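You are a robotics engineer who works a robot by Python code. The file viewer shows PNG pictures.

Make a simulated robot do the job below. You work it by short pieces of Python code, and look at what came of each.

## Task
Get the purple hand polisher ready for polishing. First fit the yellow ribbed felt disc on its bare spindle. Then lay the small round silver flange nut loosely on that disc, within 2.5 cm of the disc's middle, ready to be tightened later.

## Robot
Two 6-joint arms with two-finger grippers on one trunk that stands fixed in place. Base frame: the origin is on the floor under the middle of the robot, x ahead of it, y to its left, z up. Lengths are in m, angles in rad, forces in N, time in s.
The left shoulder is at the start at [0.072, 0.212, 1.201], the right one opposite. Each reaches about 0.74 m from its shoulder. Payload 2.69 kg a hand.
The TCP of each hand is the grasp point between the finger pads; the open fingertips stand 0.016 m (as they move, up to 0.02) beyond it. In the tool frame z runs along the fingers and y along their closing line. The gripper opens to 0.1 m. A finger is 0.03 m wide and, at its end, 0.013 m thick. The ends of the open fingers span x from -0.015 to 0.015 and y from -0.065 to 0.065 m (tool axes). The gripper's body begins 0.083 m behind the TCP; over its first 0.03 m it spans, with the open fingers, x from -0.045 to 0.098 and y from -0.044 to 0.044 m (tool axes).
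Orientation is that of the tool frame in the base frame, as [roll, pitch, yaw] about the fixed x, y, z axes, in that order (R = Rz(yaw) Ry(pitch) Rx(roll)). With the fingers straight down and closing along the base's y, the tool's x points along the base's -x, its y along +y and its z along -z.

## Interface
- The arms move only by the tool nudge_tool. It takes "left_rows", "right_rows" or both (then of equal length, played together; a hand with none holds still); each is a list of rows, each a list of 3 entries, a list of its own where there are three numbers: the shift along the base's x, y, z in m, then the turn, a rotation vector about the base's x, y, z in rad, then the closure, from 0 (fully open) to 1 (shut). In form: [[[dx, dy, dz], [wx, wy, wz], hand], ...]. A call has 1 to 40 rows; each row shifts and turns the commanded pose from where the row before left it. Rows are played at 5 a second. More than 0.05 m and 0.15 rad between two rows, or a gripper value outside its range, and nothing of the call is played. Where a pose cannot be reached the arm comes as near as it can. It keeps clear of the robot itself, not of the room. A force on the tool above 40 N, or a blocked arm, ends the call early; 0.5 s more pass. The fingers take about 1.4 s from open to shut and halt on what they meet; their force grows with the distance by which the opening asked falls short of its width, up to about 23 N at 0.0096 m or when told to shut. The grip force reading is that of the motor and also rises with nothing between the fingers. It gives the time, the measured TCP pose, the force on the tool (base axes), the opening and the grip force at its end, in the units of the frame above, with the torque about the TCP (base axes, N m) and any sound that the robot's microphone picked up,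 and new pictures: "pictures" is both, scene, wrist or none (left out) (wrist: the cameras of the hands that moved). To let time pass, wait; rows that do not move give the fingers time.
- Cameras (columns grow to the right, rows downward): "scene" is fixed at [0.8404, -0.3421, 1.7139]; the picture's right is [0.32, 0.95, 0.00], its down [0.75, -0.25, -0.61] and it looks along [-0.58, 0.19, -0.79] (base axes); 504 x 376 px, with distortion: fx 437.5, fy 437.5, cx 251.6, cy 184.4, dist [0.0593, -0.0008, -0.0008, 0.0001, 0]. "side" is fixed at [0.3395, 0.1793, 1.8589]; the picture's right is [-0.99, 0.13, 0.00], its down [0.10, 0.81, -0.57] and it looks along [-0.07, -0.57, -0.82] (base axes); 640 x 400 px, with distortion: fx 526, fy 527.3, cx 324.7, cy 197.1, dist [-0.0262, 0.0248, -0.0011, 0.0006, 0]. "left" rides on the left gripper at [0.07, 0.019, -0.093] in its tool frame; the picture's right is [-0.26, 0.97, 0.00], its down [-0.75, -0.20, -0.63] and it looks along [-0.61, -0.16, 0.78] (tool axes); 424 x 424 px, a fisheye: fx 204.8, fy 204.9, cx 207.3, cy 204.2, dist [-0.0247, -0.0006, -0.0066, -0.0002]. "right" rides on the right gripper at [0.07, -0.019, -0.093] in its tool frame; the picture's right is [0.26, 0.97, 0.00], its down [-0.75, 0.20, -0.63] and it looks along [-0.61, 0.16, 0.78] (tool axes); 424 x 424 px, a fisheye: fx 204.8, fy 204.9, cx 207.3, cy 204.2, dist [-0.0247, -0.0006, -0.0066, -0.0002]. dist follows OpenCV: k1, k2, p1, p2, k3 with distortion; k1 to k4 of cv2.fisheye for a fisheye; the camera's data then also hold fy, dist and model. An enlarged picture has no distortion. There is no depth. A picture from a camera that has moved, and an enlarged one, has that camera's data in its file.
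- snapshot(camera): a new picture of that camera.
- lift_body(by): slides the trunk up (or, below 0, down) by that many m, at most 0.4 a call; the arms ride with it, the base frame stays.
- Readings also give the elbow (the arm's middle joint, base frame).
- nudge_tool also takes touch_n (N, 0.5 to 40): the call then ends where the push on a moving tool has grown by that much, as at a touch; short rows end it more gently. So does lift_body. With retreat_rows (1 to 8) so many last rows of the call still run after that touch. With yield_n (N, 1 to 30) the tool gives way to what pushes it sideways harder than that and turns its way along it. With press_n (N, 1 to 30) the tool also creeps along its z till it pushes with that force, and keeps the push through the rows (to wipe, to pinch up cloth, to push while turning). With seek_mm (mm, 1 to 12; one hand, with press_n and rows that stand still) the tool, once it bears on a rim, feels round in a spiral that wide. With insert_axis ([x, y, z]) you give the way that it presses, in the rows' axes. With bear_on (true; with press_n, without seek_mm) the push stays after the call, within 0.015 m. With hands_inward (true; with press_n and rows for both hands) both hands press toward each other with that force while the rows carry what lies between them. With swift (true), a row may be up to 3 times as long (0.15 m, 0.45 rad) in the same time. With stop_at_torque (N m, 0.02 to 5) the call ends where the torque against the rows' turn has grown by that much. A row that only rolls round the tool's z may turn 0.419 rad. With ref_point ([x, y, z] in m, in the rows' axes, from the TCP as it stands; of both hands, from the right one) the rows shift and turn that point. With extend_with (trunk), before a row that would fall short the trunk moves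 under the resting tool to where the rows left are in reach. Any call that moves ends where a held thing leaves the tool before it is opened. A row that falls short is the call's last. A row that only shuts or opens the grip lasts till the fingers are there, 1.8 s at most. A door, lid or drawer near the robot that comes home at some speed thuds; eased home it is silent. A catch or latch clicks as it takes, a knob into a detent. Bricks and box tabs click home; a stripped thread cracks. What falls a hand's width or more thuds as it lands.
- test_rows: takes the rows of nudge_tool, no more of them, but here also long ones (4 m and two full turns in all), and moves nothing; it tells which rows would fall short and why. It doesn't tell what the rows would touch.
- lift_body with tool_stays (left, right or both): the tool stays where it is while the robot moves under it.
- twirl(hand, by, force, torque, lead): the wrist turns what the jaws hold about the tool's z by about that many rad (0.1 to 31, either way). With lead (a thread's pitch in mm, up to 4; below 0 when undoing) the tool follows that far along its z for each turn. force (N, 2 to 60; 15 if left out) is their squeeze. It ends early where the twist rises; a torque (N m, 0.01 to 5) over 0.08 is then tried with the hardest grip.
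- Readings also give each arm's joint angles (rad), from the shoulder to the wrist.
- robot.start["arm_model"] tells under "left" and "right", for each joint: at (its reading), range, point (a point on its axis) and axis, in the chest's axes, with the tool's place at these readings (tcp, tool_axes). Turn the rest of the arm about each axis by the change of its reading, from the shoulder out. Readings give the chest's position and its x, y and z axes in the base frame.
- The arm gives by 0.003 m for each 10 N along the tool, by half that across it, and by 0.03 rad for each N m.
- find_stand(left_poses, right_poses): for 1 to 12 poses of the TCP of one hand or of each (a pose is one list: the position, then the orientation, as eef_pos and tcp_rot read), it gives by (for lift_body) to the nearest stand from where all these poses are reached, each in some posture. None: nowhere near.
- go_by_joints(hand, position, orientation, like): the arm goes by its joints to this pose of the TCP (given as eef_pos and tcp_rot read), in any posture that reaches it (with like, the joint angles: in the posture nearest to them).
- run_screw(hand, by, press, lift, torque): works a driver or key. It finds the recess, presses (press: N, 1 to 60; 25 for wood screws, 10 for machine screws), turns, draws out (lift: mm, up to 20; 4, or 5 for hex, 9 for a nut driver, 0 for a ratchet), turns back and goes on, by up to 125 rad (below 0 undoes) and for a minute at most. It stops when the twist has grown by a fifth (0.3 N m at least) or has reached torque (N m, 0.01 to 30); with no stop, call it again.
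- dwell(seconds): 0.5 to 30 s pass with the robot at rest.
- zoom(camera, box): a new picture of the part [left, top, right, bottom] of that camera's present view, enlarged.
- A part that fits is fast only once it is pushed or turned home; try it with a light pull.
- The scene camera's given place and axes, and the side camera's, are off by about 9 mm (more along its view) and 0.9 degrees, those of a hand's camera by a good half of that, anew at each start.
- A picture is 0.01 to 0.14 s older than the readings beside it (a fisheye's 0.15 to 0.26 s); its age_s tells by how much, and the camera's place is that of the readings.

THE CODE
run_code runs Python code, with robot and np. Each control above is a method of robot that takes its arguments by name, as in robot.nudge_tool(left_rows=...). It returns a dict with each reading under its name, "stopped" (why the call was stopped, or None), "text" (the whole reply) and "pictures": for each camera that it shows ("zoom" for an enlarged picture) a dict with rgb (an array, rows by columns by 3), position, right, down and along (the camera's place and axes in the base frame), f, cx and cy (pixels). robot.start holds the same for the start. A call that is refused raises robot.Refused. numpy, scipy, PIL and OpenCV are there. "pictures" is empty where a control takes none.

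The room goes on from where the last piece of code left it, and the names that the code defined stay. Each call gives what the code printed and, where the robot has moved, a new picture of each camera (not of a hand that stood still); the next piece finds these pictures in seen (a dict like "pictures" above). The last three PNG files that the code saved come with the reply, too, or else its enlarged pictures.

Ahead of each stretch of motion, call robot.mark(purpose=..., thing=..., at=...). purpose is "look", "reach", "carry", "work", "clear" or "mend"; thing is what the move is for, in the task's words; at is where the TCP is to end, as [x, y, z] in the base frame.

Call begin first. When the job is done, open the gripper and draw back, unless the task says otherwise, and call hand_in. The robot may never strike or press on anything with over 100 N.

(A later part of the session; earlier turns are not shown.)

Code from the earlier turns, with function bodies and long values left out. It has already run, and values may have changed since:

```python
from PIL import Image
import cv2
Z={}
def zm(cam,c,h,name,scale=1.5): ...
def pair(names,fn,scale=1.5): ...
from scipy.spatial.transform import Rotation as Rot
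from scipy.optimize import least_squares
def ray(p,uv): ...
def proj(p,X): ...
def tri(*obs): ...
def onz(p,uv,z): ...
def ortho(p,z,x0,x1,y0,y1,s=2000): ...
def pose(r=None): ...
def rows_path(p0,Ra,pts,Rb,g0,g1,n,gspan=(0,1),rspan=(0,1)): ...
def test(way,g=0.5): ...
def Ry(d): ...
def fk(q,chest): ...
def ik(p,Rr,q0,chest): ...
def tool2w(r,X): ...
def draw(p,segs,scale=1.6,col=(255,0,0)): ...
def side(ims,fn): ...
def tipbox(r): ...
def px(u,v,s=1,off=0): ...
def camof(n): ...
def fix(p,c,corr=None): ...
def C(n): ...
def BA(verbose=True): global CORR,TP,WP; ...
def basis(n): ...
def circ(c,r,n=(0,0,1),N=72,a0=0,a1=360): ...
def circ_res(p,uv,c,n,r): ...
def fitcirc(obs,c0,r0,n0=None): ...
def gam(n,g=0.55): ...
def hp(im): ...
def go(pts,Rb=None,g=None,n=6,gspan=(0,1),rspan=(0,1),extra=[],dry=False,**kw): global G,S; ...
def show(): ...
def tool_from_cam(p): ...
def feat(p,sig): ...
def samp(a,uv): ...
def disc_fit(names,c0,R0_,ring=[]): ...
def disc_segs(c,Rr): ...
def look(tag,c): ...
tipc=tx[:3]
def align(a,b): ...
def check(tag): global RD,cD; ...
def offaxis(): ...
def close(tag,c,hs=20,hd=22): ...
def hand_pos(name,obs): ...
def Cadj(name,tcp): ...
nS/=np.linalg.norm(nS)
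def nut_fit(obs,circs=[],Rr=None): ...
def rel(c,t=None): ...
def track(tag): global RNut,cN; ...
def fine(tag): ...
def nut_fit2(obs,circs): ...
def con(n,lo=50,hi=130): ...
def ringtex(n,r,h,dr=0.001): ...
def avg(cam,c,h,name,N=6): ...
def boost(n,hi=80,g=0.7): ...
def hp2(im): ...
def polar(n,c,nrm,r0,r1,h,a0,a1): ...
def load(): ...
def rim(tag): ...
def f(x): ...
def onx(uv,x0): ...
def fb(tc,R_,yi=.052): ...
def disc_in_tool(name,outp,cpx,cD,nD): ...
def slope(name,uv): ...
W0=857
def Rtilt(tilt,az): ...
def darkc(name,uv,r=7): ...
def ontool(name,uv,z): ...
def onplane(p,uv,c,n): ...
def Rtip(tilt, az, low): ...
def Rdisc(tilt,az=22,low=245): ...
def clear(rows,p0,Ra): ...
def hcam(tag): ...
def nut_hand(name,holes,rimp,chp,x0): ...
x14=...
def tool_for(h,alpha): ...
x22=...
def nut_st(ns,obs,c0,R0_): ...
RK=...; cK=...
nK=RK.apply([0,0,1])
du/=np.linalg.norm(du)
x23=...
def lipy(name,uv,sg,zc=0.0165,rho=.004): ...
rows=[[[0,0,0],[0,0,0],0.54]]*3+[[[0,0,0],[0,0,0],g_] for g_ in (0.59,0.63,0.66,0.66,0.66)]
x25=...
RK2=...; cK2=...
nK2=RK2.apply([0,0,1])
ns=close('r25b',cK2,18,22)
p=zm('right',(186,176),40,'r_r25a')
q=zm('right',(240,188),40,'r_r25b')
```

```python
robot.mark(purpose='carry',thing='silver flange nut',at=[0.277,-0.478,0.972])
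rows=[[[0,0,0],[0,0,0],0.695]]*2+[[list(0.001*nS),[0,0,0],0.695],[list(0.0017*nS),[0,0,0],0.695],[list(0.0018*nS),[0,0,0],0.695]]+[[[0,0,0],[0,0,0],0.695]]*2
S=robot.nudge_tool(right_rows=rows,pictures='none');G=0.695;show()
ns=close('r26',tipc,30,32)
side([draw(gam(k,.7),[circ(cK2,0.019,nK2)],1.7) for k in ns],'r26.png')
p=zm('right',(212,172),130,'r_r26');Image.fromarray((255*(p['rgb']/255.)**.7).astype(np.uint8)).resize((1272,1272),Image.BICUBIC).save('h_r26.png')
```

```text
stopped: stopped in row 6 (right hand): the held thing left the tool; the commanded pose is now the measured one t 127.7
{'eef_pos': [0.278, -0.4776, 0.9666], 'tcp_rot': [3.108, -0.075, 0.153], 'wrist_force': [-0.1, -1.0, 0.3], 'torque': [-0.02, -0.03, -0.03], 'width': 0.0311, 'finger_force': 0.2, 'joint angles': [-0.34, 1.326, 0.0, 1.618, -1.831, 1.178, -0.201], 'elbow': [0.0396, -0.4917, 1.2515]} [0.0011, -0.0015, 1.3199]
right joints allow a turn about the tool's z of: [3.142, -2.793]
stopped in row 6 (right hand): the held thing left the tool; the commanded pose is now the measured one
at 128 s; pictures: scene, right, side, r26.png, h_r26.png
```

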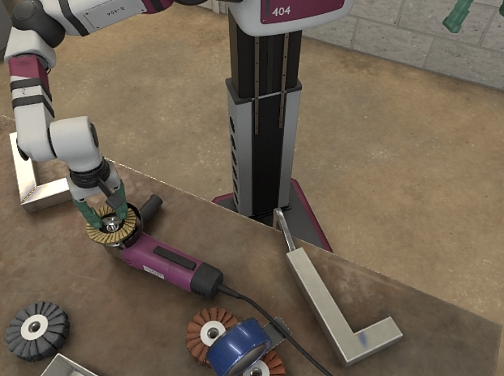

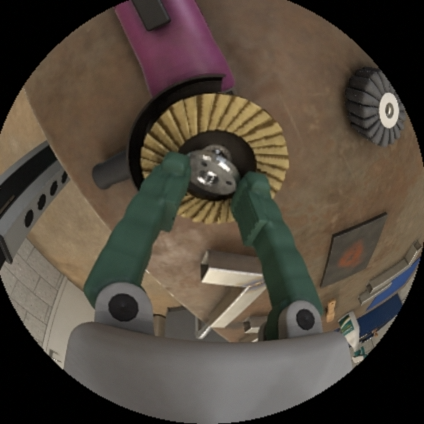

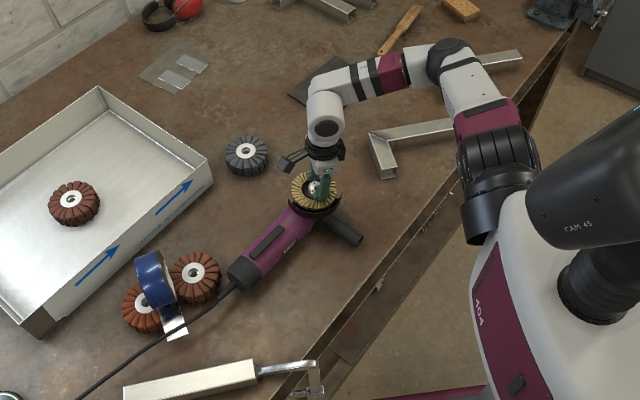

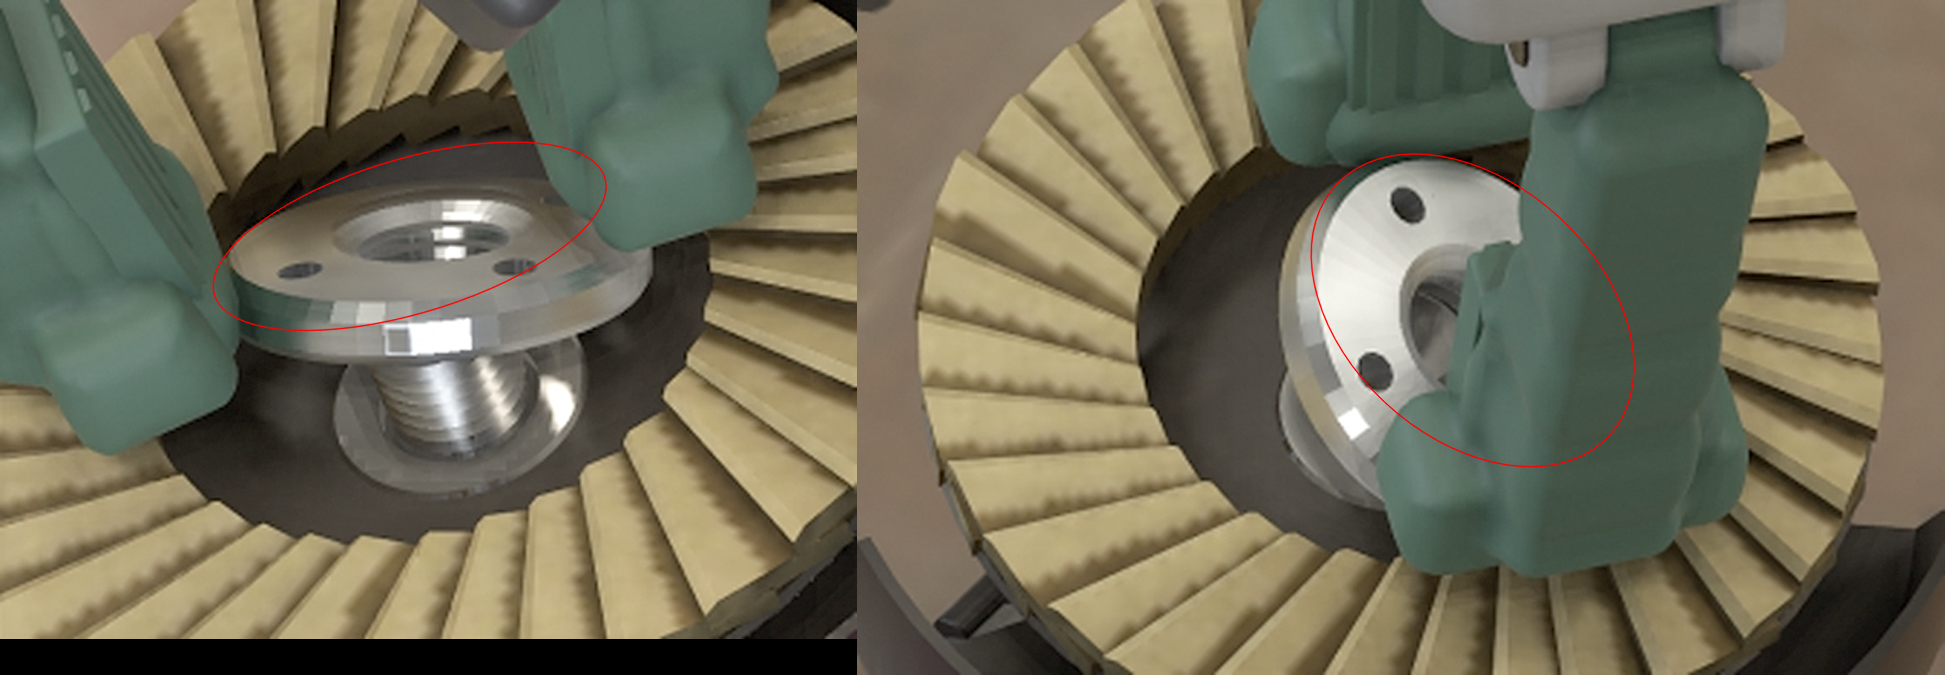

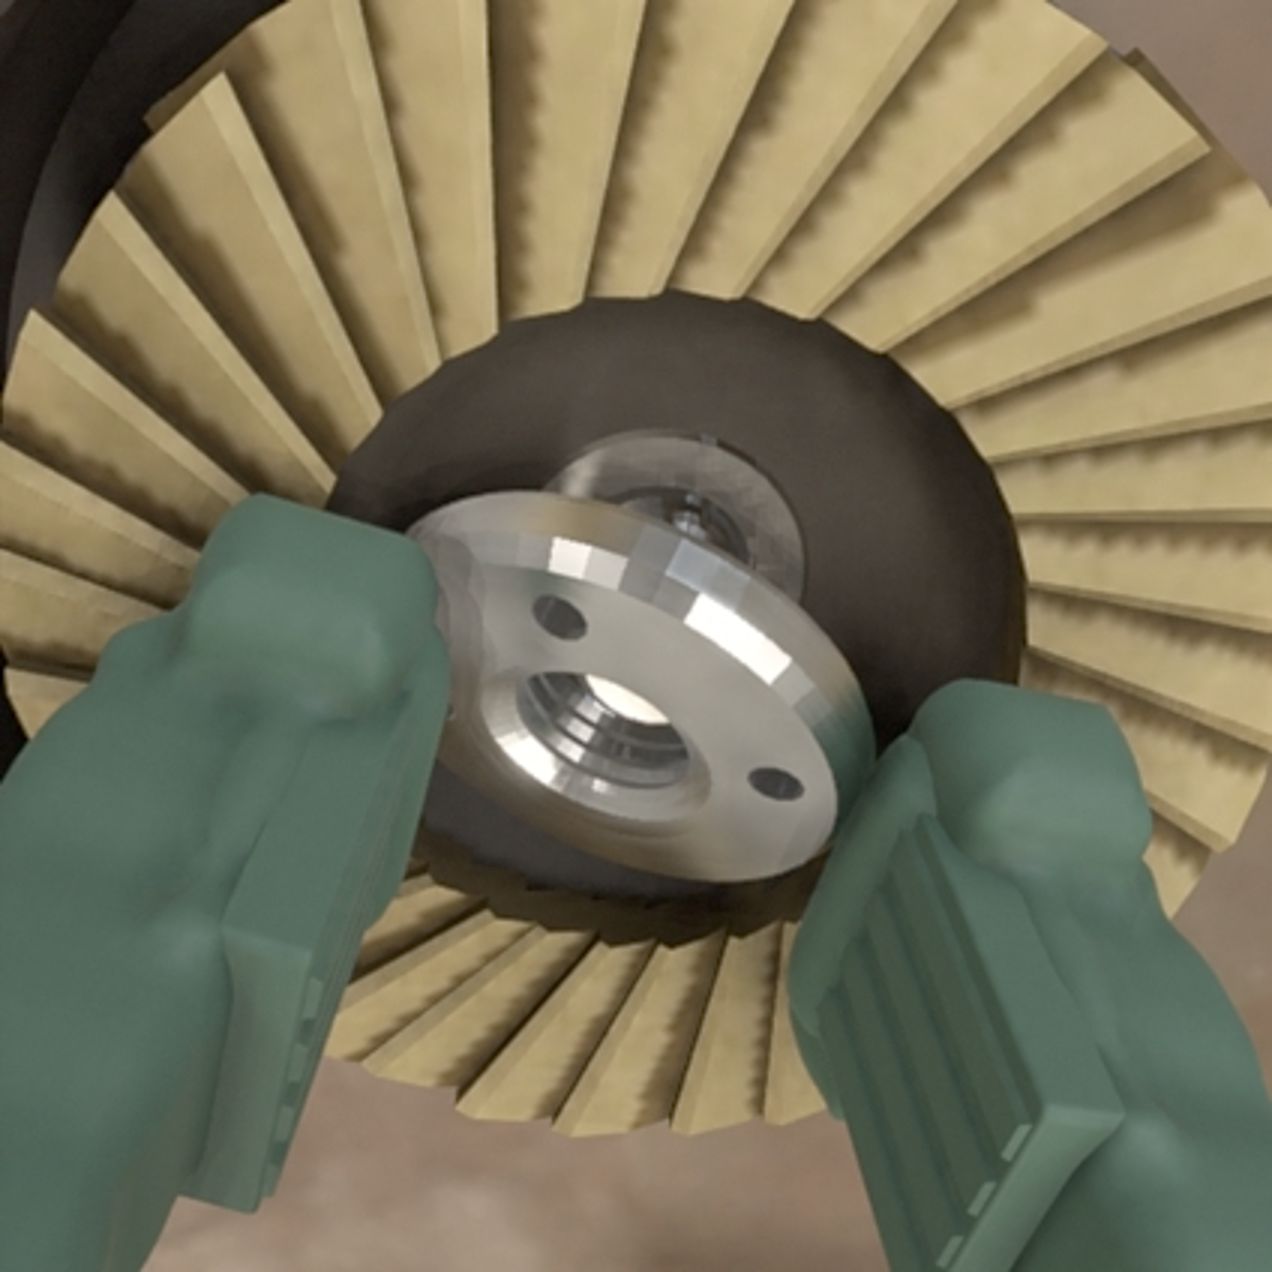

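```python
robot.mark(purpose='mend',thing='silver flange nut',at=[0.280,-0.473,0.9655])
S=robot.nudge_tool(right_rows=[[list(0.0008*nS),[0,0,0],0.6],[list(0.0007*nS),[0,0,0],0.48],[[0,0,0],[0,0,0],0.48],[[0,0,0],[0,0,0],0.48],[[0,0,0],[0,0,0],0.48]],pictures='none');G=0.48;show()
ns=close('r27',tipc,26,30)
side([draw(gam(k,.7),[],1.7) for k in ns],'r27.png')
p=zm('right',(212,172),110,'r_r27');Image.fromarray((255*(p['rgb']/255.)**.7).astype(np.uint8)).resize((1272,1272),Image.BICUBIC).save('h_r27.png')
```

```text
stopped: None t 129.4
{'eef_pos': [0.2784, -0.478, 0.969], 'tcp_rot': [3.108, -0.075, 0.153], 'wrist_force': [0.2, 0.4, -0.3], 'mean force': [-0.15, -0.43, -0.18], 'torque': [0.01, 0.03, 0.05], 'width': 0.0516, 'finger_force': 0.0, 'joint angles': [-0.344, 1.337, 0.0, 1.625, -1.826, 1.175, -0.195], 'elbow': [0.0386, -0.4907, 1.2565]} [0.0012, -0.0014, 1.3199]
right joints allow a turn about the tool's z of: [3.142, -2.793]
at 129 s; pictures: scene, right, side, r27.png, h_r27.png
```

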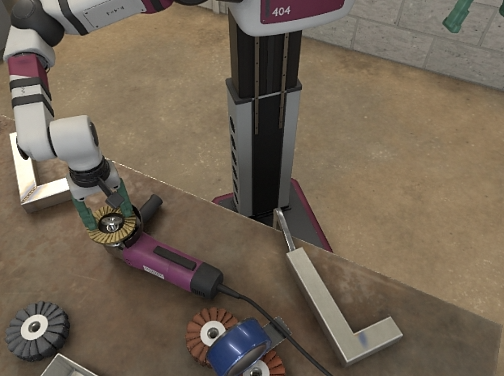

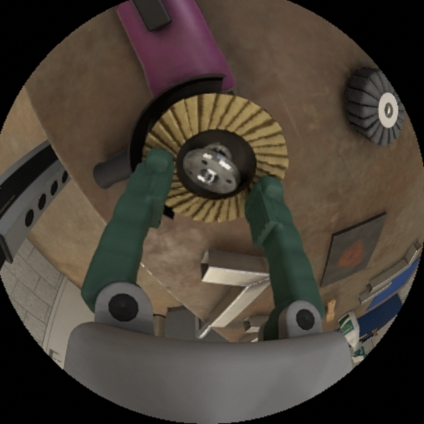

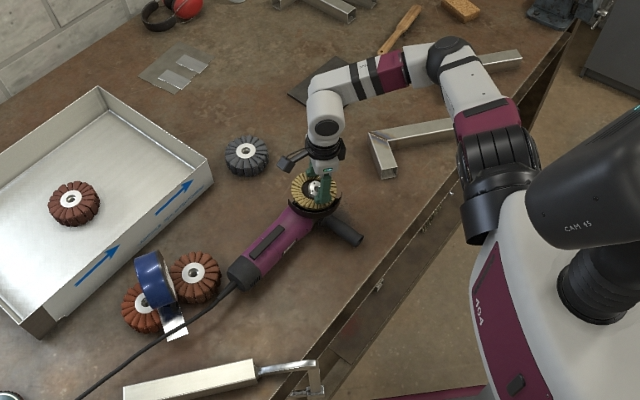

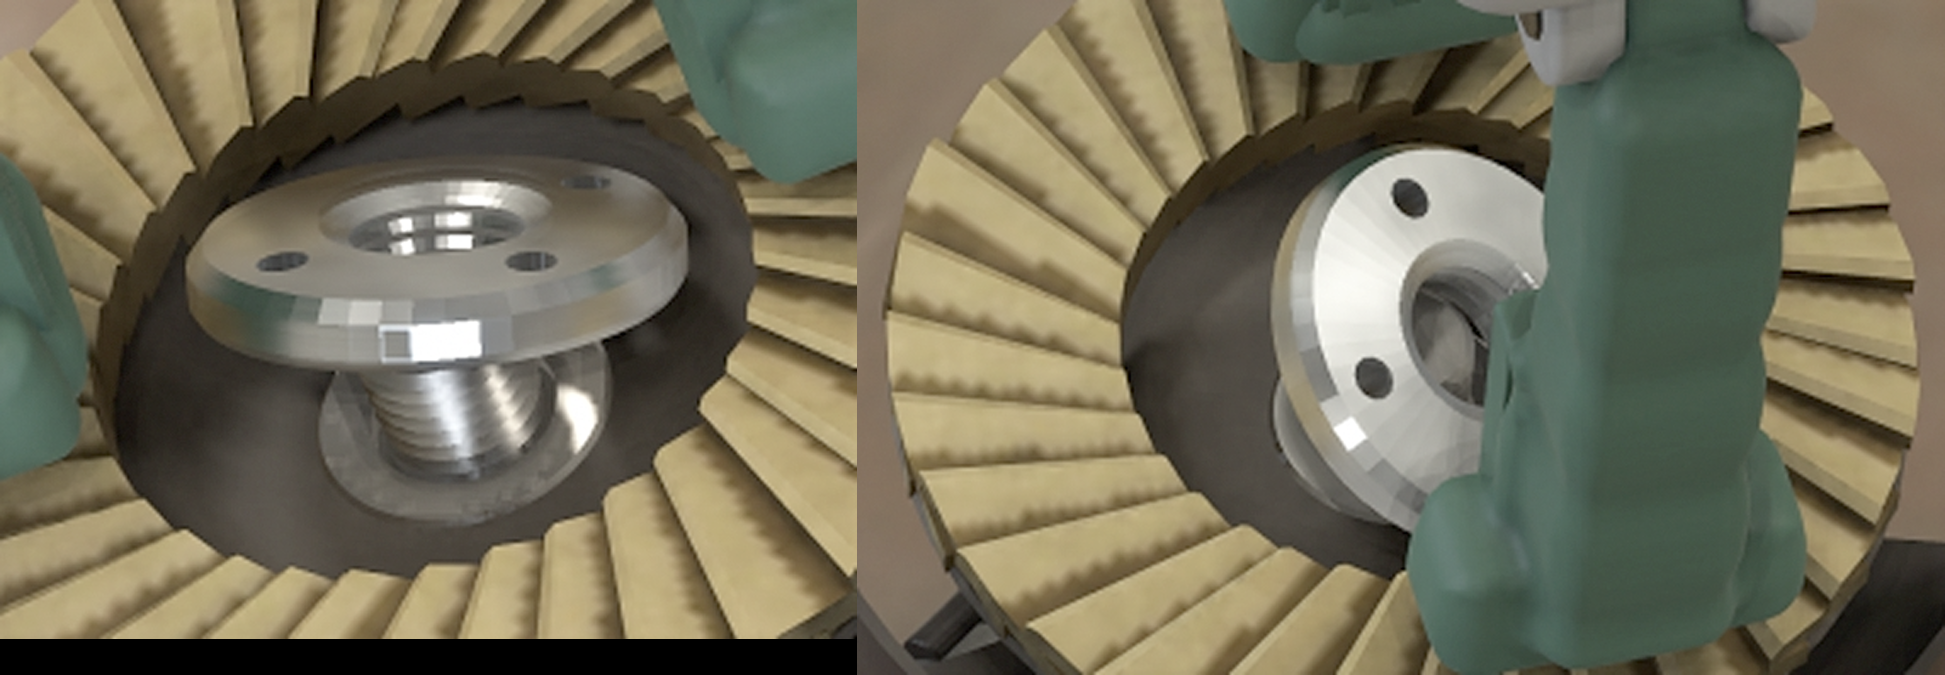

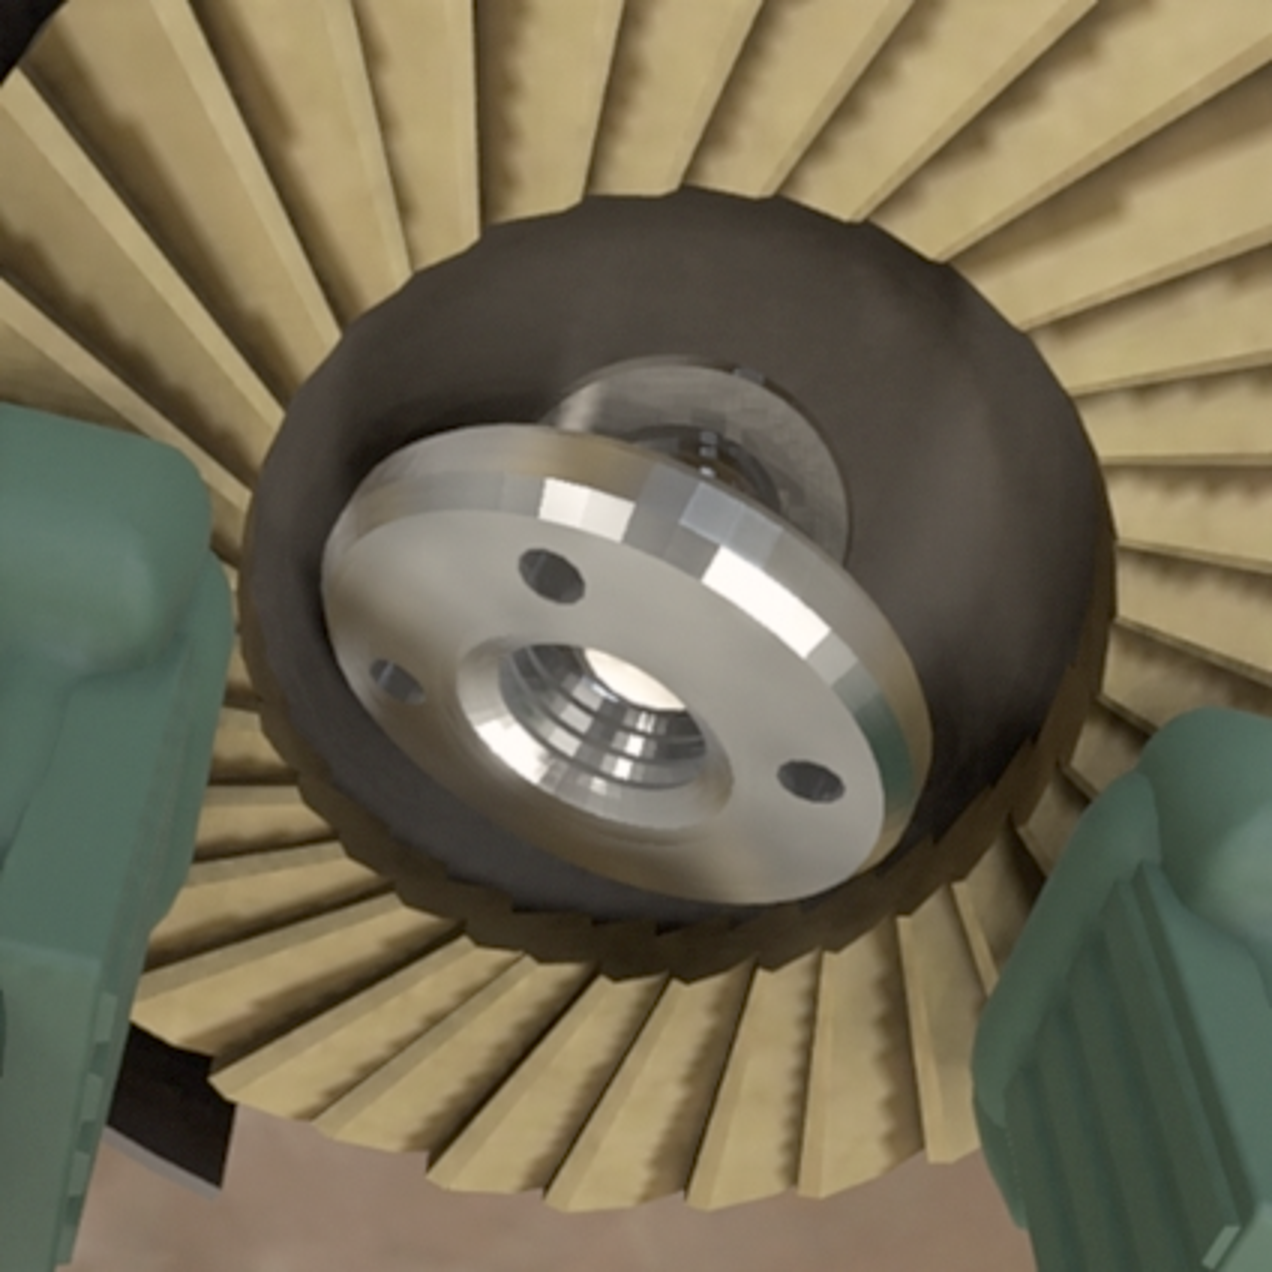

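```python
x27=nut_hand('r_r27',[(398,682),(552,576),(811,781)],[(325,590),(370,530),(460,510),(620,543),(750,620),(850,715),(885,800),(860,868),(770,903),(640,882),(480,795),(365,685)],[(458,685),(485,645),(550,636),(650,675),(720,745),(733,790),(690,828),(620,825),(510,765)],[.002,-.002,.028,-.2,.55,-2.0])
n27=Rot.from_rotvec([*x27[3:5],0]).apply([0,0,-1]);print('normal in tool',n27,'low dir in tool',np.degrees(np.arctan2(n27[1],n27[0]))%360,'tilt',np.degrees(np.arccos(-n27[2])))
cK3,RK3=nut_st(None,[('s_r27',0,{0:(283,262),1:(531,261),2:(585,183)},[(199,250),(225,212),(320,172),(450,157),(580,165),(668,205),(640,245),(545,283),(420,298),(300,296),(225,278)]),('d_r27',W0,{0:(1409,198),1:(1373,378)},[(1312,280),(1322,215),(1360,165),(1420,150),(1500,168),(1540,190),(1327,355),(1368,425),(1420,478)])],cK2,RK2)
nK3=RK3.apply([0,0,1])
ns=close('r27b',tipc,26,30)
side([draw(gam(k,.7),[circ(cK3,0.019,nK3),circ(cK3-0.002*nK3,0.02,nK3),circ(cK3-0.0065*nK3,0.02,nK3)],1.7) for k in ns],'r27b.png')
lowp=min(circ(cK3-0.007*nK3,0.02,nK3),key=lambda X:X@nS);d=lowp-tipc;print('low edge: over tip',round(d@nS*1000,1),'r',round(np.linalg.norm(d-(d@nS)*nS)*1000,1))
```

```text
r_r27 [ 0.004  -0.0036  0.0264 -0.3227  0.5444 -1.963 ] rms mm 0.72
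normal in tool [-0.5087 -0.3016 -0.8064] low dir in tool 210.66041936618663 tilt 36.25813490427202
rms 0.35 top centre [ 0.2831 -0.4743  0.9418] over tip 3.9 off axis [-6.6  2.2 -0.6] tilt vs spindle 33.9 low az 159.1 tilt vs level 38.8
low edge: over tip -13.0 r 19.7
at 129 s; pictures: r27b.png
```

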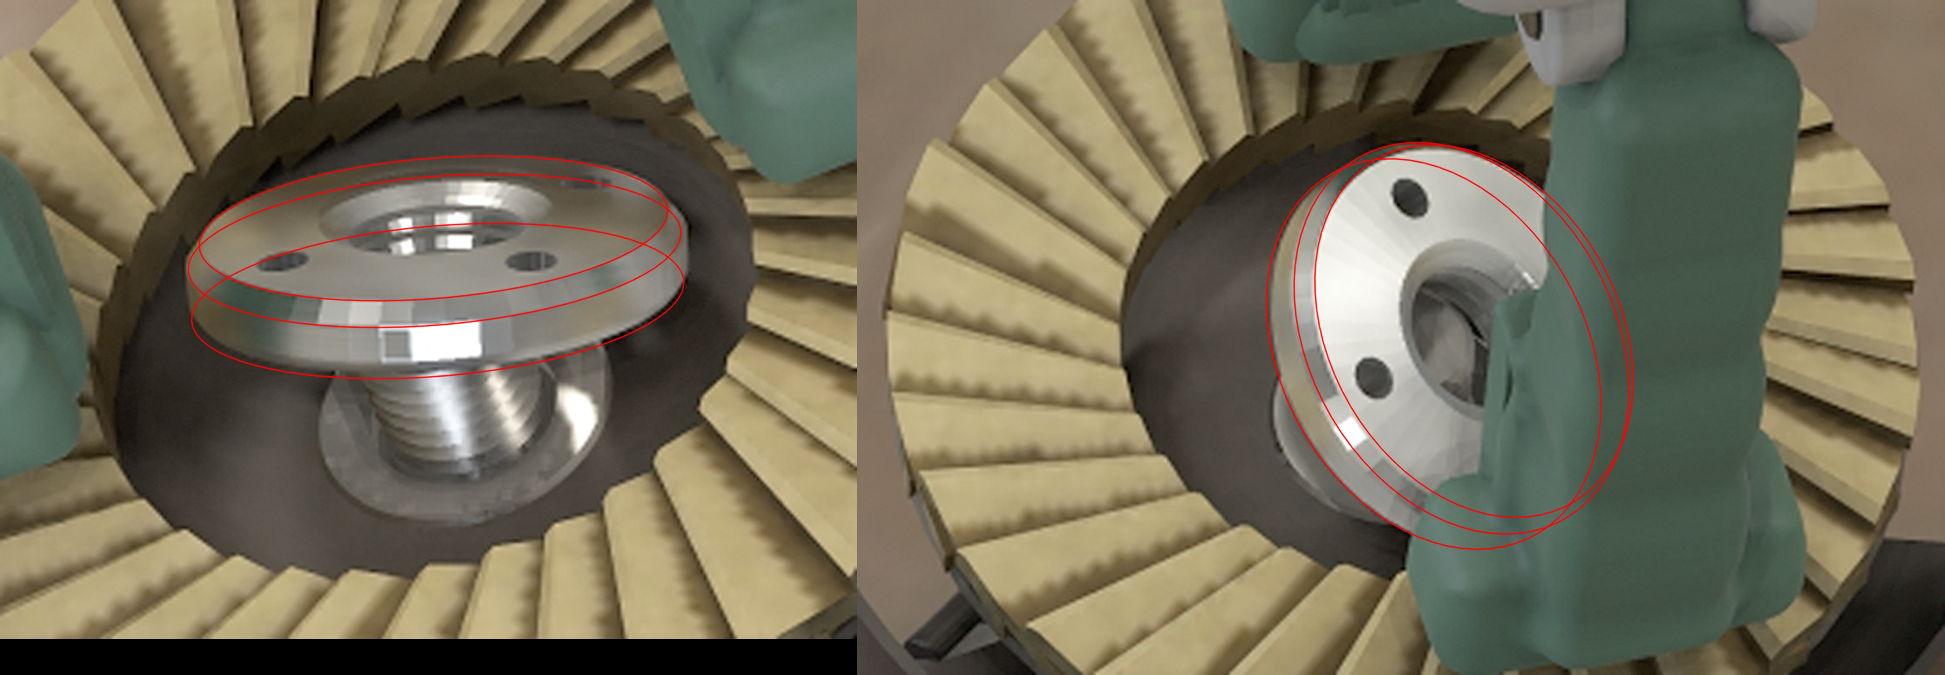

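```python
def frame(az,zt=np.array([0.076,-0.026,-np.sqrt(1-0.076**2-0.026**2)])):
    du=np.array([np.cos(np.radians(az)),np.sin(np.radians(az)),0]);du-=(du@nS)*nS;du/=np.linalg.norm(du)
    xt=-du-(-du@zt)*zt;xt/=np.linalg.norm(xt);return du,Rot.from_matrix(np.stack([xt,np.cross(zt,xt),zt],1))
du,RNg=frame(158.5)
p0,Ra=pose();t_,R_=tool_from_cam(Z['r_r27'])
# move by the nut's place as the hand camera sees it: top-edge centre to tool x=-0.0013 (finger middle is +0.002), y=-0.0008
cw=p0+Ra.apply(x27[:3]);tg=cw-RNg.apply([-0.0013,-0.0008,x27[2]]);print(tg,np.array([0.2895,-0.4765,0.9655])+0.0036*du+0.0035*nS)
go([tg],RNg,0.52,5,gspan=(0.5,1),extra=[[[0,0,0],[0,0,0],0.52]]*2,pictures='none')
ns=close('r28',tipc,26,30)
side([draw(gam(k,.7),[circ(cK3,0.019,nK3)],1.7) for k in ns],'r28.png')
p=zm('right',(212,176),110,'r_r28');Image.fromarray((255*(p['rgb']/255.)**.7).astype(np.uint8)).resize((1272,1272),Image.BICUBIC).save('h_r28.png')
```

```text
[ 0.2828 -0.475   0.9693] [ 0.2859 -0.4751  0.9687]
stopped: None t 130.9
{'eef_pos': [0.2824, -0.4739, 0.97], 'tcp_rot': [-3.14, -0.081, -0.382], 'wrist_force': [-0.5, 0.6, -0.1], 'mean force': [-0.15, -0.15, 0.33], 'torque': [0.0, 0.01, -0.01], 'width': 0.0476, 'finger_force': 0.0, 'joint angles': [-0.316, 1.319, 0.0, 1.628, -1.85, 1.206, 0.351], 'elbow': [0.0429, -0.4921, 1.2483]} [0.0013, -0.0013, 1.3199]
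right joints allow a turn about the tool's z of: [2.618, -3.316]
at 131 s; pictures: scene, right, side, r28.png, h_r28.png
```

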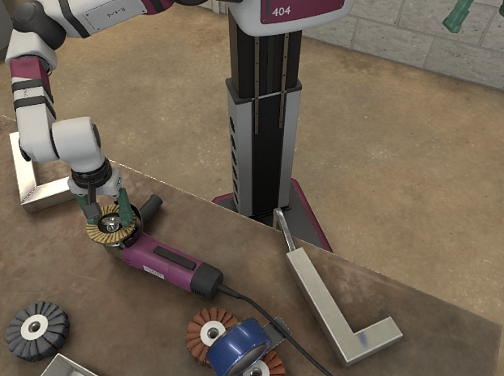

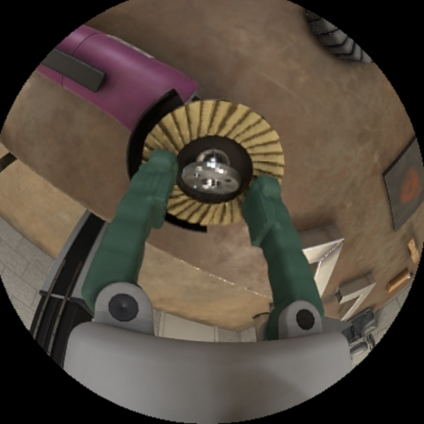

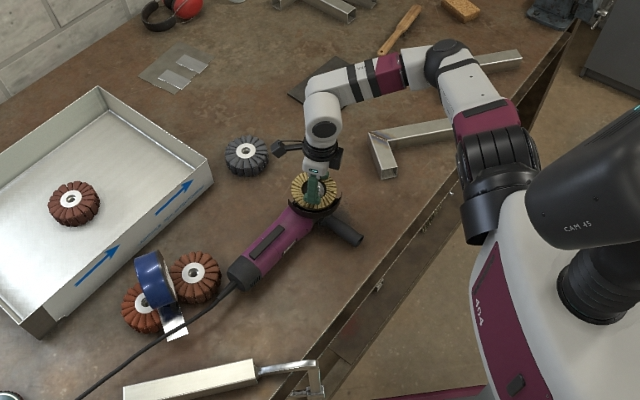

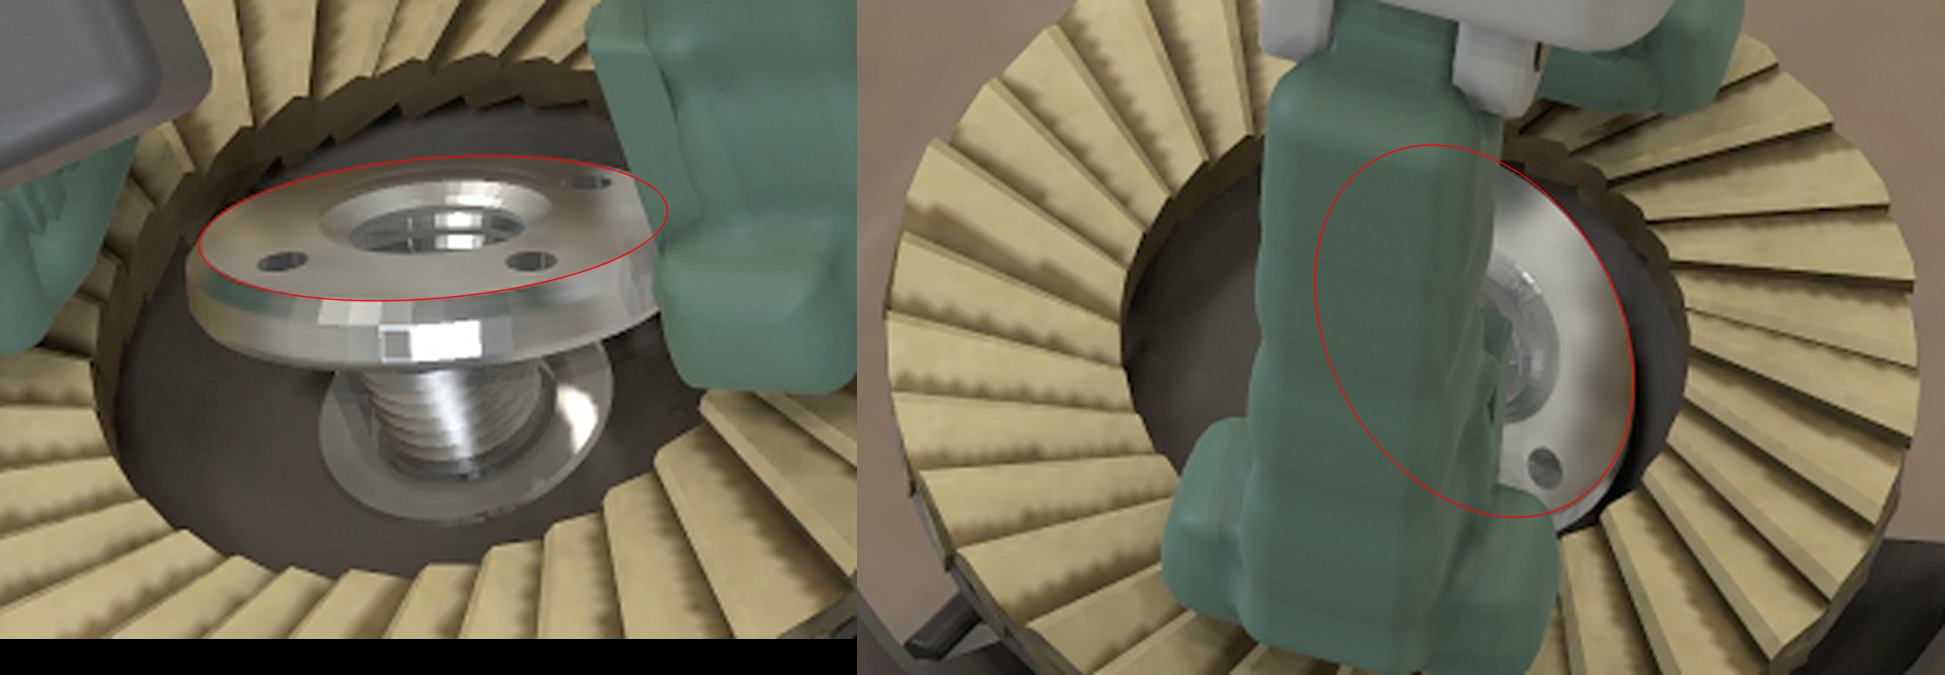

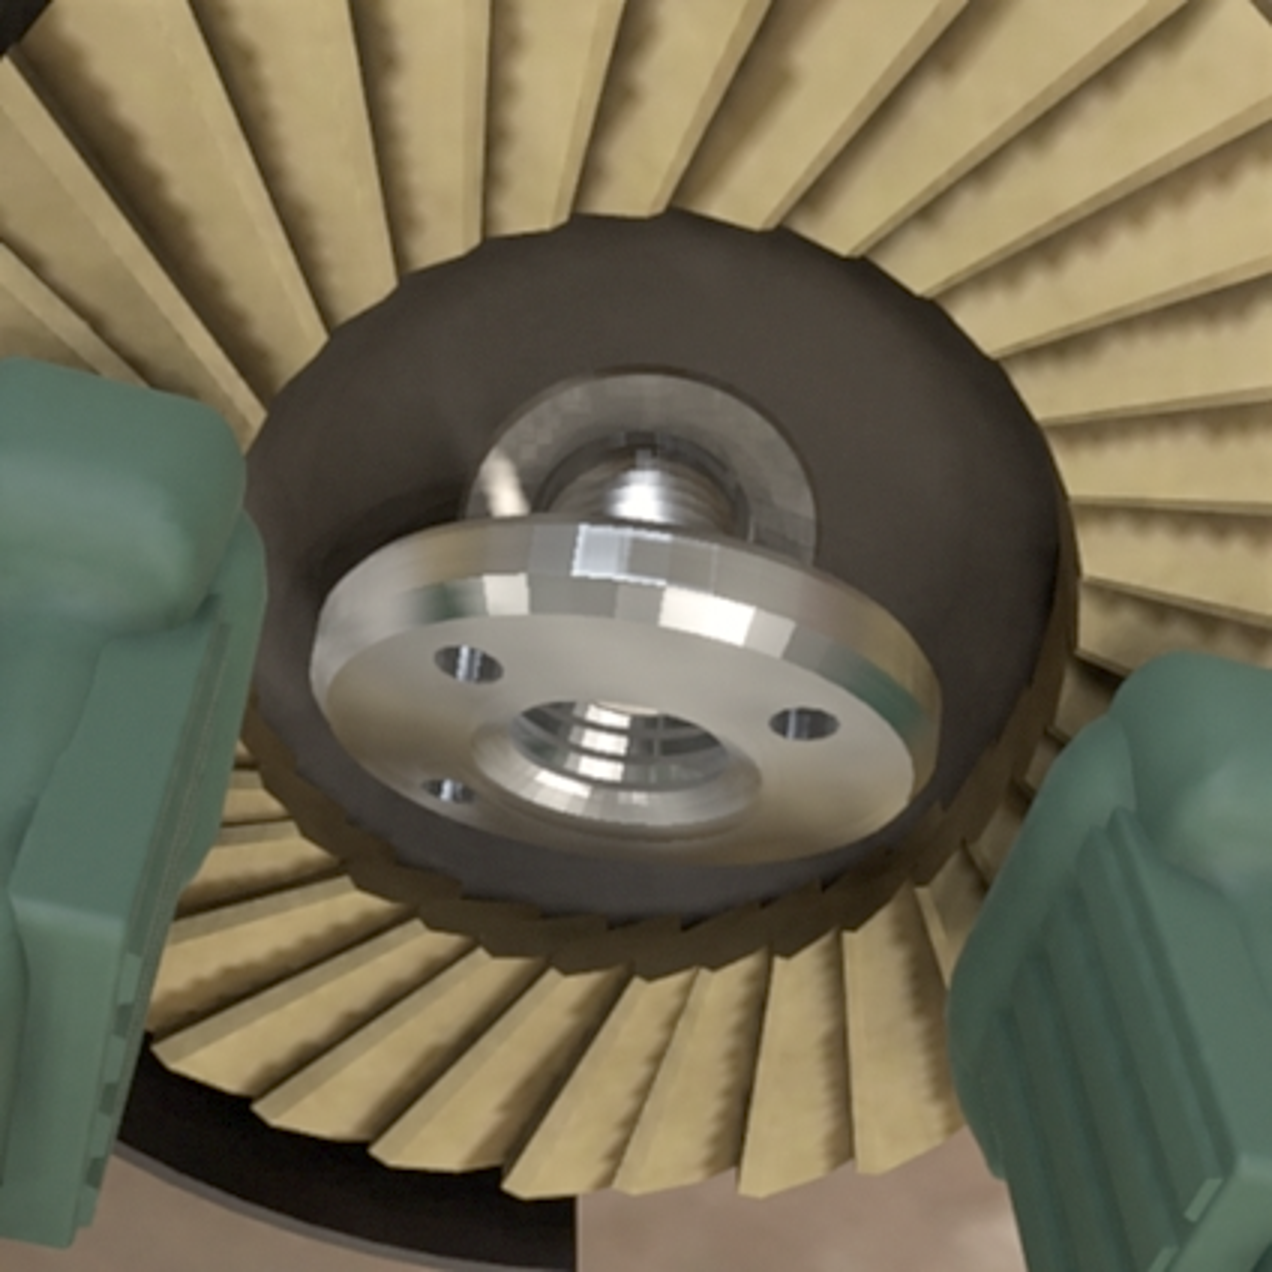

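```python
DS={
'r_r14':([(587,396),(974,632),(711,958)],[(235,700),(300,480),(450,330),(660,278),(880,325),(1030,470),(1076,640),(1020,850),(850,990),(650,1036),(430,985),(290,860)],[(446,690),(500,570),(660,498),(810,560),(868,680),(800,820),(640,880),(500,815)],x14[:6]),
'r_r22':([(398,450),(822,755),(565,1087)],[(80,680),(140,478),(280,355),(440,325),(660,390),(840,540),(938,780),(915,950),(790,1105),(590,1170),(380,1125),(190,975)],[(272,760),(320,630),(460,574),(620,635),(708,800),(670,935),(530,997),(360,930)],x22),
'r_r23':([(450,782),(583,641),(802,757)],[(388,740),(430,655),(520,602),(620,590),(740,615),(830,680),(862,760),(830,840),(750,892),(640,908),(520,888),(425,825)],[(505,765),(540,712),(620,692),(700,712),(740,770),(710,825),(630,846),(540,822)],x23),
'r_r27':([(398,682),(552,576),(811,781)],[(325,590),(370,530),(460,510),(620,543),(750,620),(850,715),(885,800),(860,868),(770,903),(640,882),(480,795),(365,685)],[(458,685),(485,645),(550,636),(650,675),(720,745),(733,790),(690,828),(620,825),(510,765)],x27),
'r_r28':([(448,791),(468,664),(804,723)],[(326,700),(370,650),(485,615),(615,618),(780,657),(875,715),(914,780),(880,828),(780,861),(690,862),(500,828),(390,775)],[(471,748),(510,712),(600,700),(700,720),(762,785),(725,820),(640,828),(530,805)],np.array([-.001,-.002,.028,0,.6,-2.5]))}
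def camt(name):
    pc=C(name);t_,R_=tool_from_cam(Z[name]);q=dict(pc);q['position']=R_.inv().apply(pc['position']-t_)
    for k in ('right','down','along'): q[k]=R_.inv().apply(pc[k])
    return q
def nres(q,x,sh,holes,rimp,chp):
    rh,hh,rc,hc=sh;c=x[:3];Rn_=Rot.from_rotvec([x[3],x[4],0]);n=Rn_.apply([0,0,-1]);r=[]
    for k,h in enumerate(holes):
        if h is None: continue
        a=x[5]+k*np.pi/2;r+=list((proj(q,c+hh*n+Rn_.apply([rh*np.cos(a),rh*np.sin(a),0]))[0]-px(*h,3))*1.3e-4)
    for pts_,cc,rad in ((rimp,c,0.0188),(chp,c+hc*n,rc)):
        uv=proj(q,circ(cc,rad,n,720))
        for u in pts_:
            d=uv-px(*u,3);i=np.argmin((d**2).sum(1));tn=uv[(i+1)%720]-uv[i-1 if i else 719];r.append((d[i,0]*tn[1]-d[i,1]*tn[0])/np.linalg.norm(tn)*1.3e-4)
    return np.array(r)
QS={k:camt(k) for k in DS}
def fj(y): return np.concatenate([nres(QS[k],y[4+6*i:10+6*i],y[:4],*DS[k][:3]) for i,k in enumerate(DS)])
s=least_squares(fj,np.r_[.0143,.0005,.0093,.001,np.concatenate([DS[k][3] for k in DS])],x_scale=[.001]*4+[.001,.001,.001,.02,.02,.02]*len(DS))
SH=s.x[:4];print('shape',(SH*1000).round(2),'rms',(np.sqrt((s.fun**2).mean())*1000).round(3))
for i,k in enumerate(DS):
    x=s.x[4+6*i:10+6*i];n=Rot.from_rotvec([*x[3:5],0]).apply([0,0,-1]);print(k,(x[:3]*1000).round(2),'tilt',np.degrees(np.arccos(-n[2])).round(1),'low',(np.degrees(np.arctan2(n[1],n[0]))%360).round(1))
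x28=x
for zc in (0.018,0.020):print(zc,[tuple(map(float,lipy('r_r28',u,-1,zc))) for u in [(266,590),(245,720),(217,835)]],[tuple(map(float,lipy('r_r28',u,1,zc))) for u in [(1050,768),(1005,865),(960,960)]])
```

```text
shape [14.35  0.34  9.45  0.84] rms 0.123
r_r14 [18.98 -0.85 16.16] tilt 1.2 low 295.4
r_r22 [18.61 -8.52  5.07] tilt 20.3 low 264.3
r_r23 [ 2.74 -1.47 29.64] tilt 18.2 low 179.6
r_r27 [ 5.26 -3.85 24.83] tilt 35.8 low 209.9
r_r28 [-0.53 -1.02 25.68] tilt 34.4 low 179.8
0.018 [(9.7, -24.8), (0.8, -24.5), (-7.9, -24.7)] [(10.1, 23.2), (2.7, 23.3), (-5.1, 23.4)]
0.02 [(8.5, -24.8), (-0.5, -24.5), (-9.4, -24.7)] [(9.0, 24.0), (1.4, 24.2), (-6.5, 24.3)]
at 131 s; pictures: none, as the robot has not moved
```

```python
p0,Ra=pose();xh,yh,zh=Ra.as_matrix().T
rows=[[list(0.0025*xh-0.0008*yh-0.0015*nS),[0,0,0],0.55],[list(-0.0015*nS),[0,0,0],0.575],[list(-0.001*nS),[0,0,0],0.575],[list(-0.0007*nS),[0,0,0],0.575]]+[[[0,0,0],[0,0,0],0.575]]*3
S=robot.nudge_tool(right_rows=rows,touch_n=5,pictures='none');G=0.575;show()
p=zm('right',(212,176),110,'r_r29');Image.fromarray((255*(p['rgb']/255.)**.7).astype(np.uint8)).resize((1272,1272),Image.BICUBIC).save('h_r29.png')
ns=close('r29',tipc,26,30)
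side([draw(gam(k,.7),[circ(cK3,0.019,nK3)],1.7) for k in ns],'r29.png')
```

```text
stopped: None t 132.5
{'eef_pos': [0.2867, -0.4756, 0.9649], 'tcp_rot': [-3.138, -0.083, -0.382], 'wrist_force': [0.5, -1.7, 3.3], 'mean force': [0.05, -0.94, 2.88], 'torque': [0.04, -0.03, -0.04], 'width': 0.0425, 'finger_force': 0.0, 'joint angles': [-0.298, 1.297, 0.0, 1.611, -1.866, 1.216, 0.337], 'elbow': [0.0458, -0.4897, 1.2437]} [0.001, -0.0011, 1.32]
right joints allow a turn about the tool's z of: [2.618, -3.316]
at 133 s; pictures: scene, right, side, h_r29.png, r29.png
```

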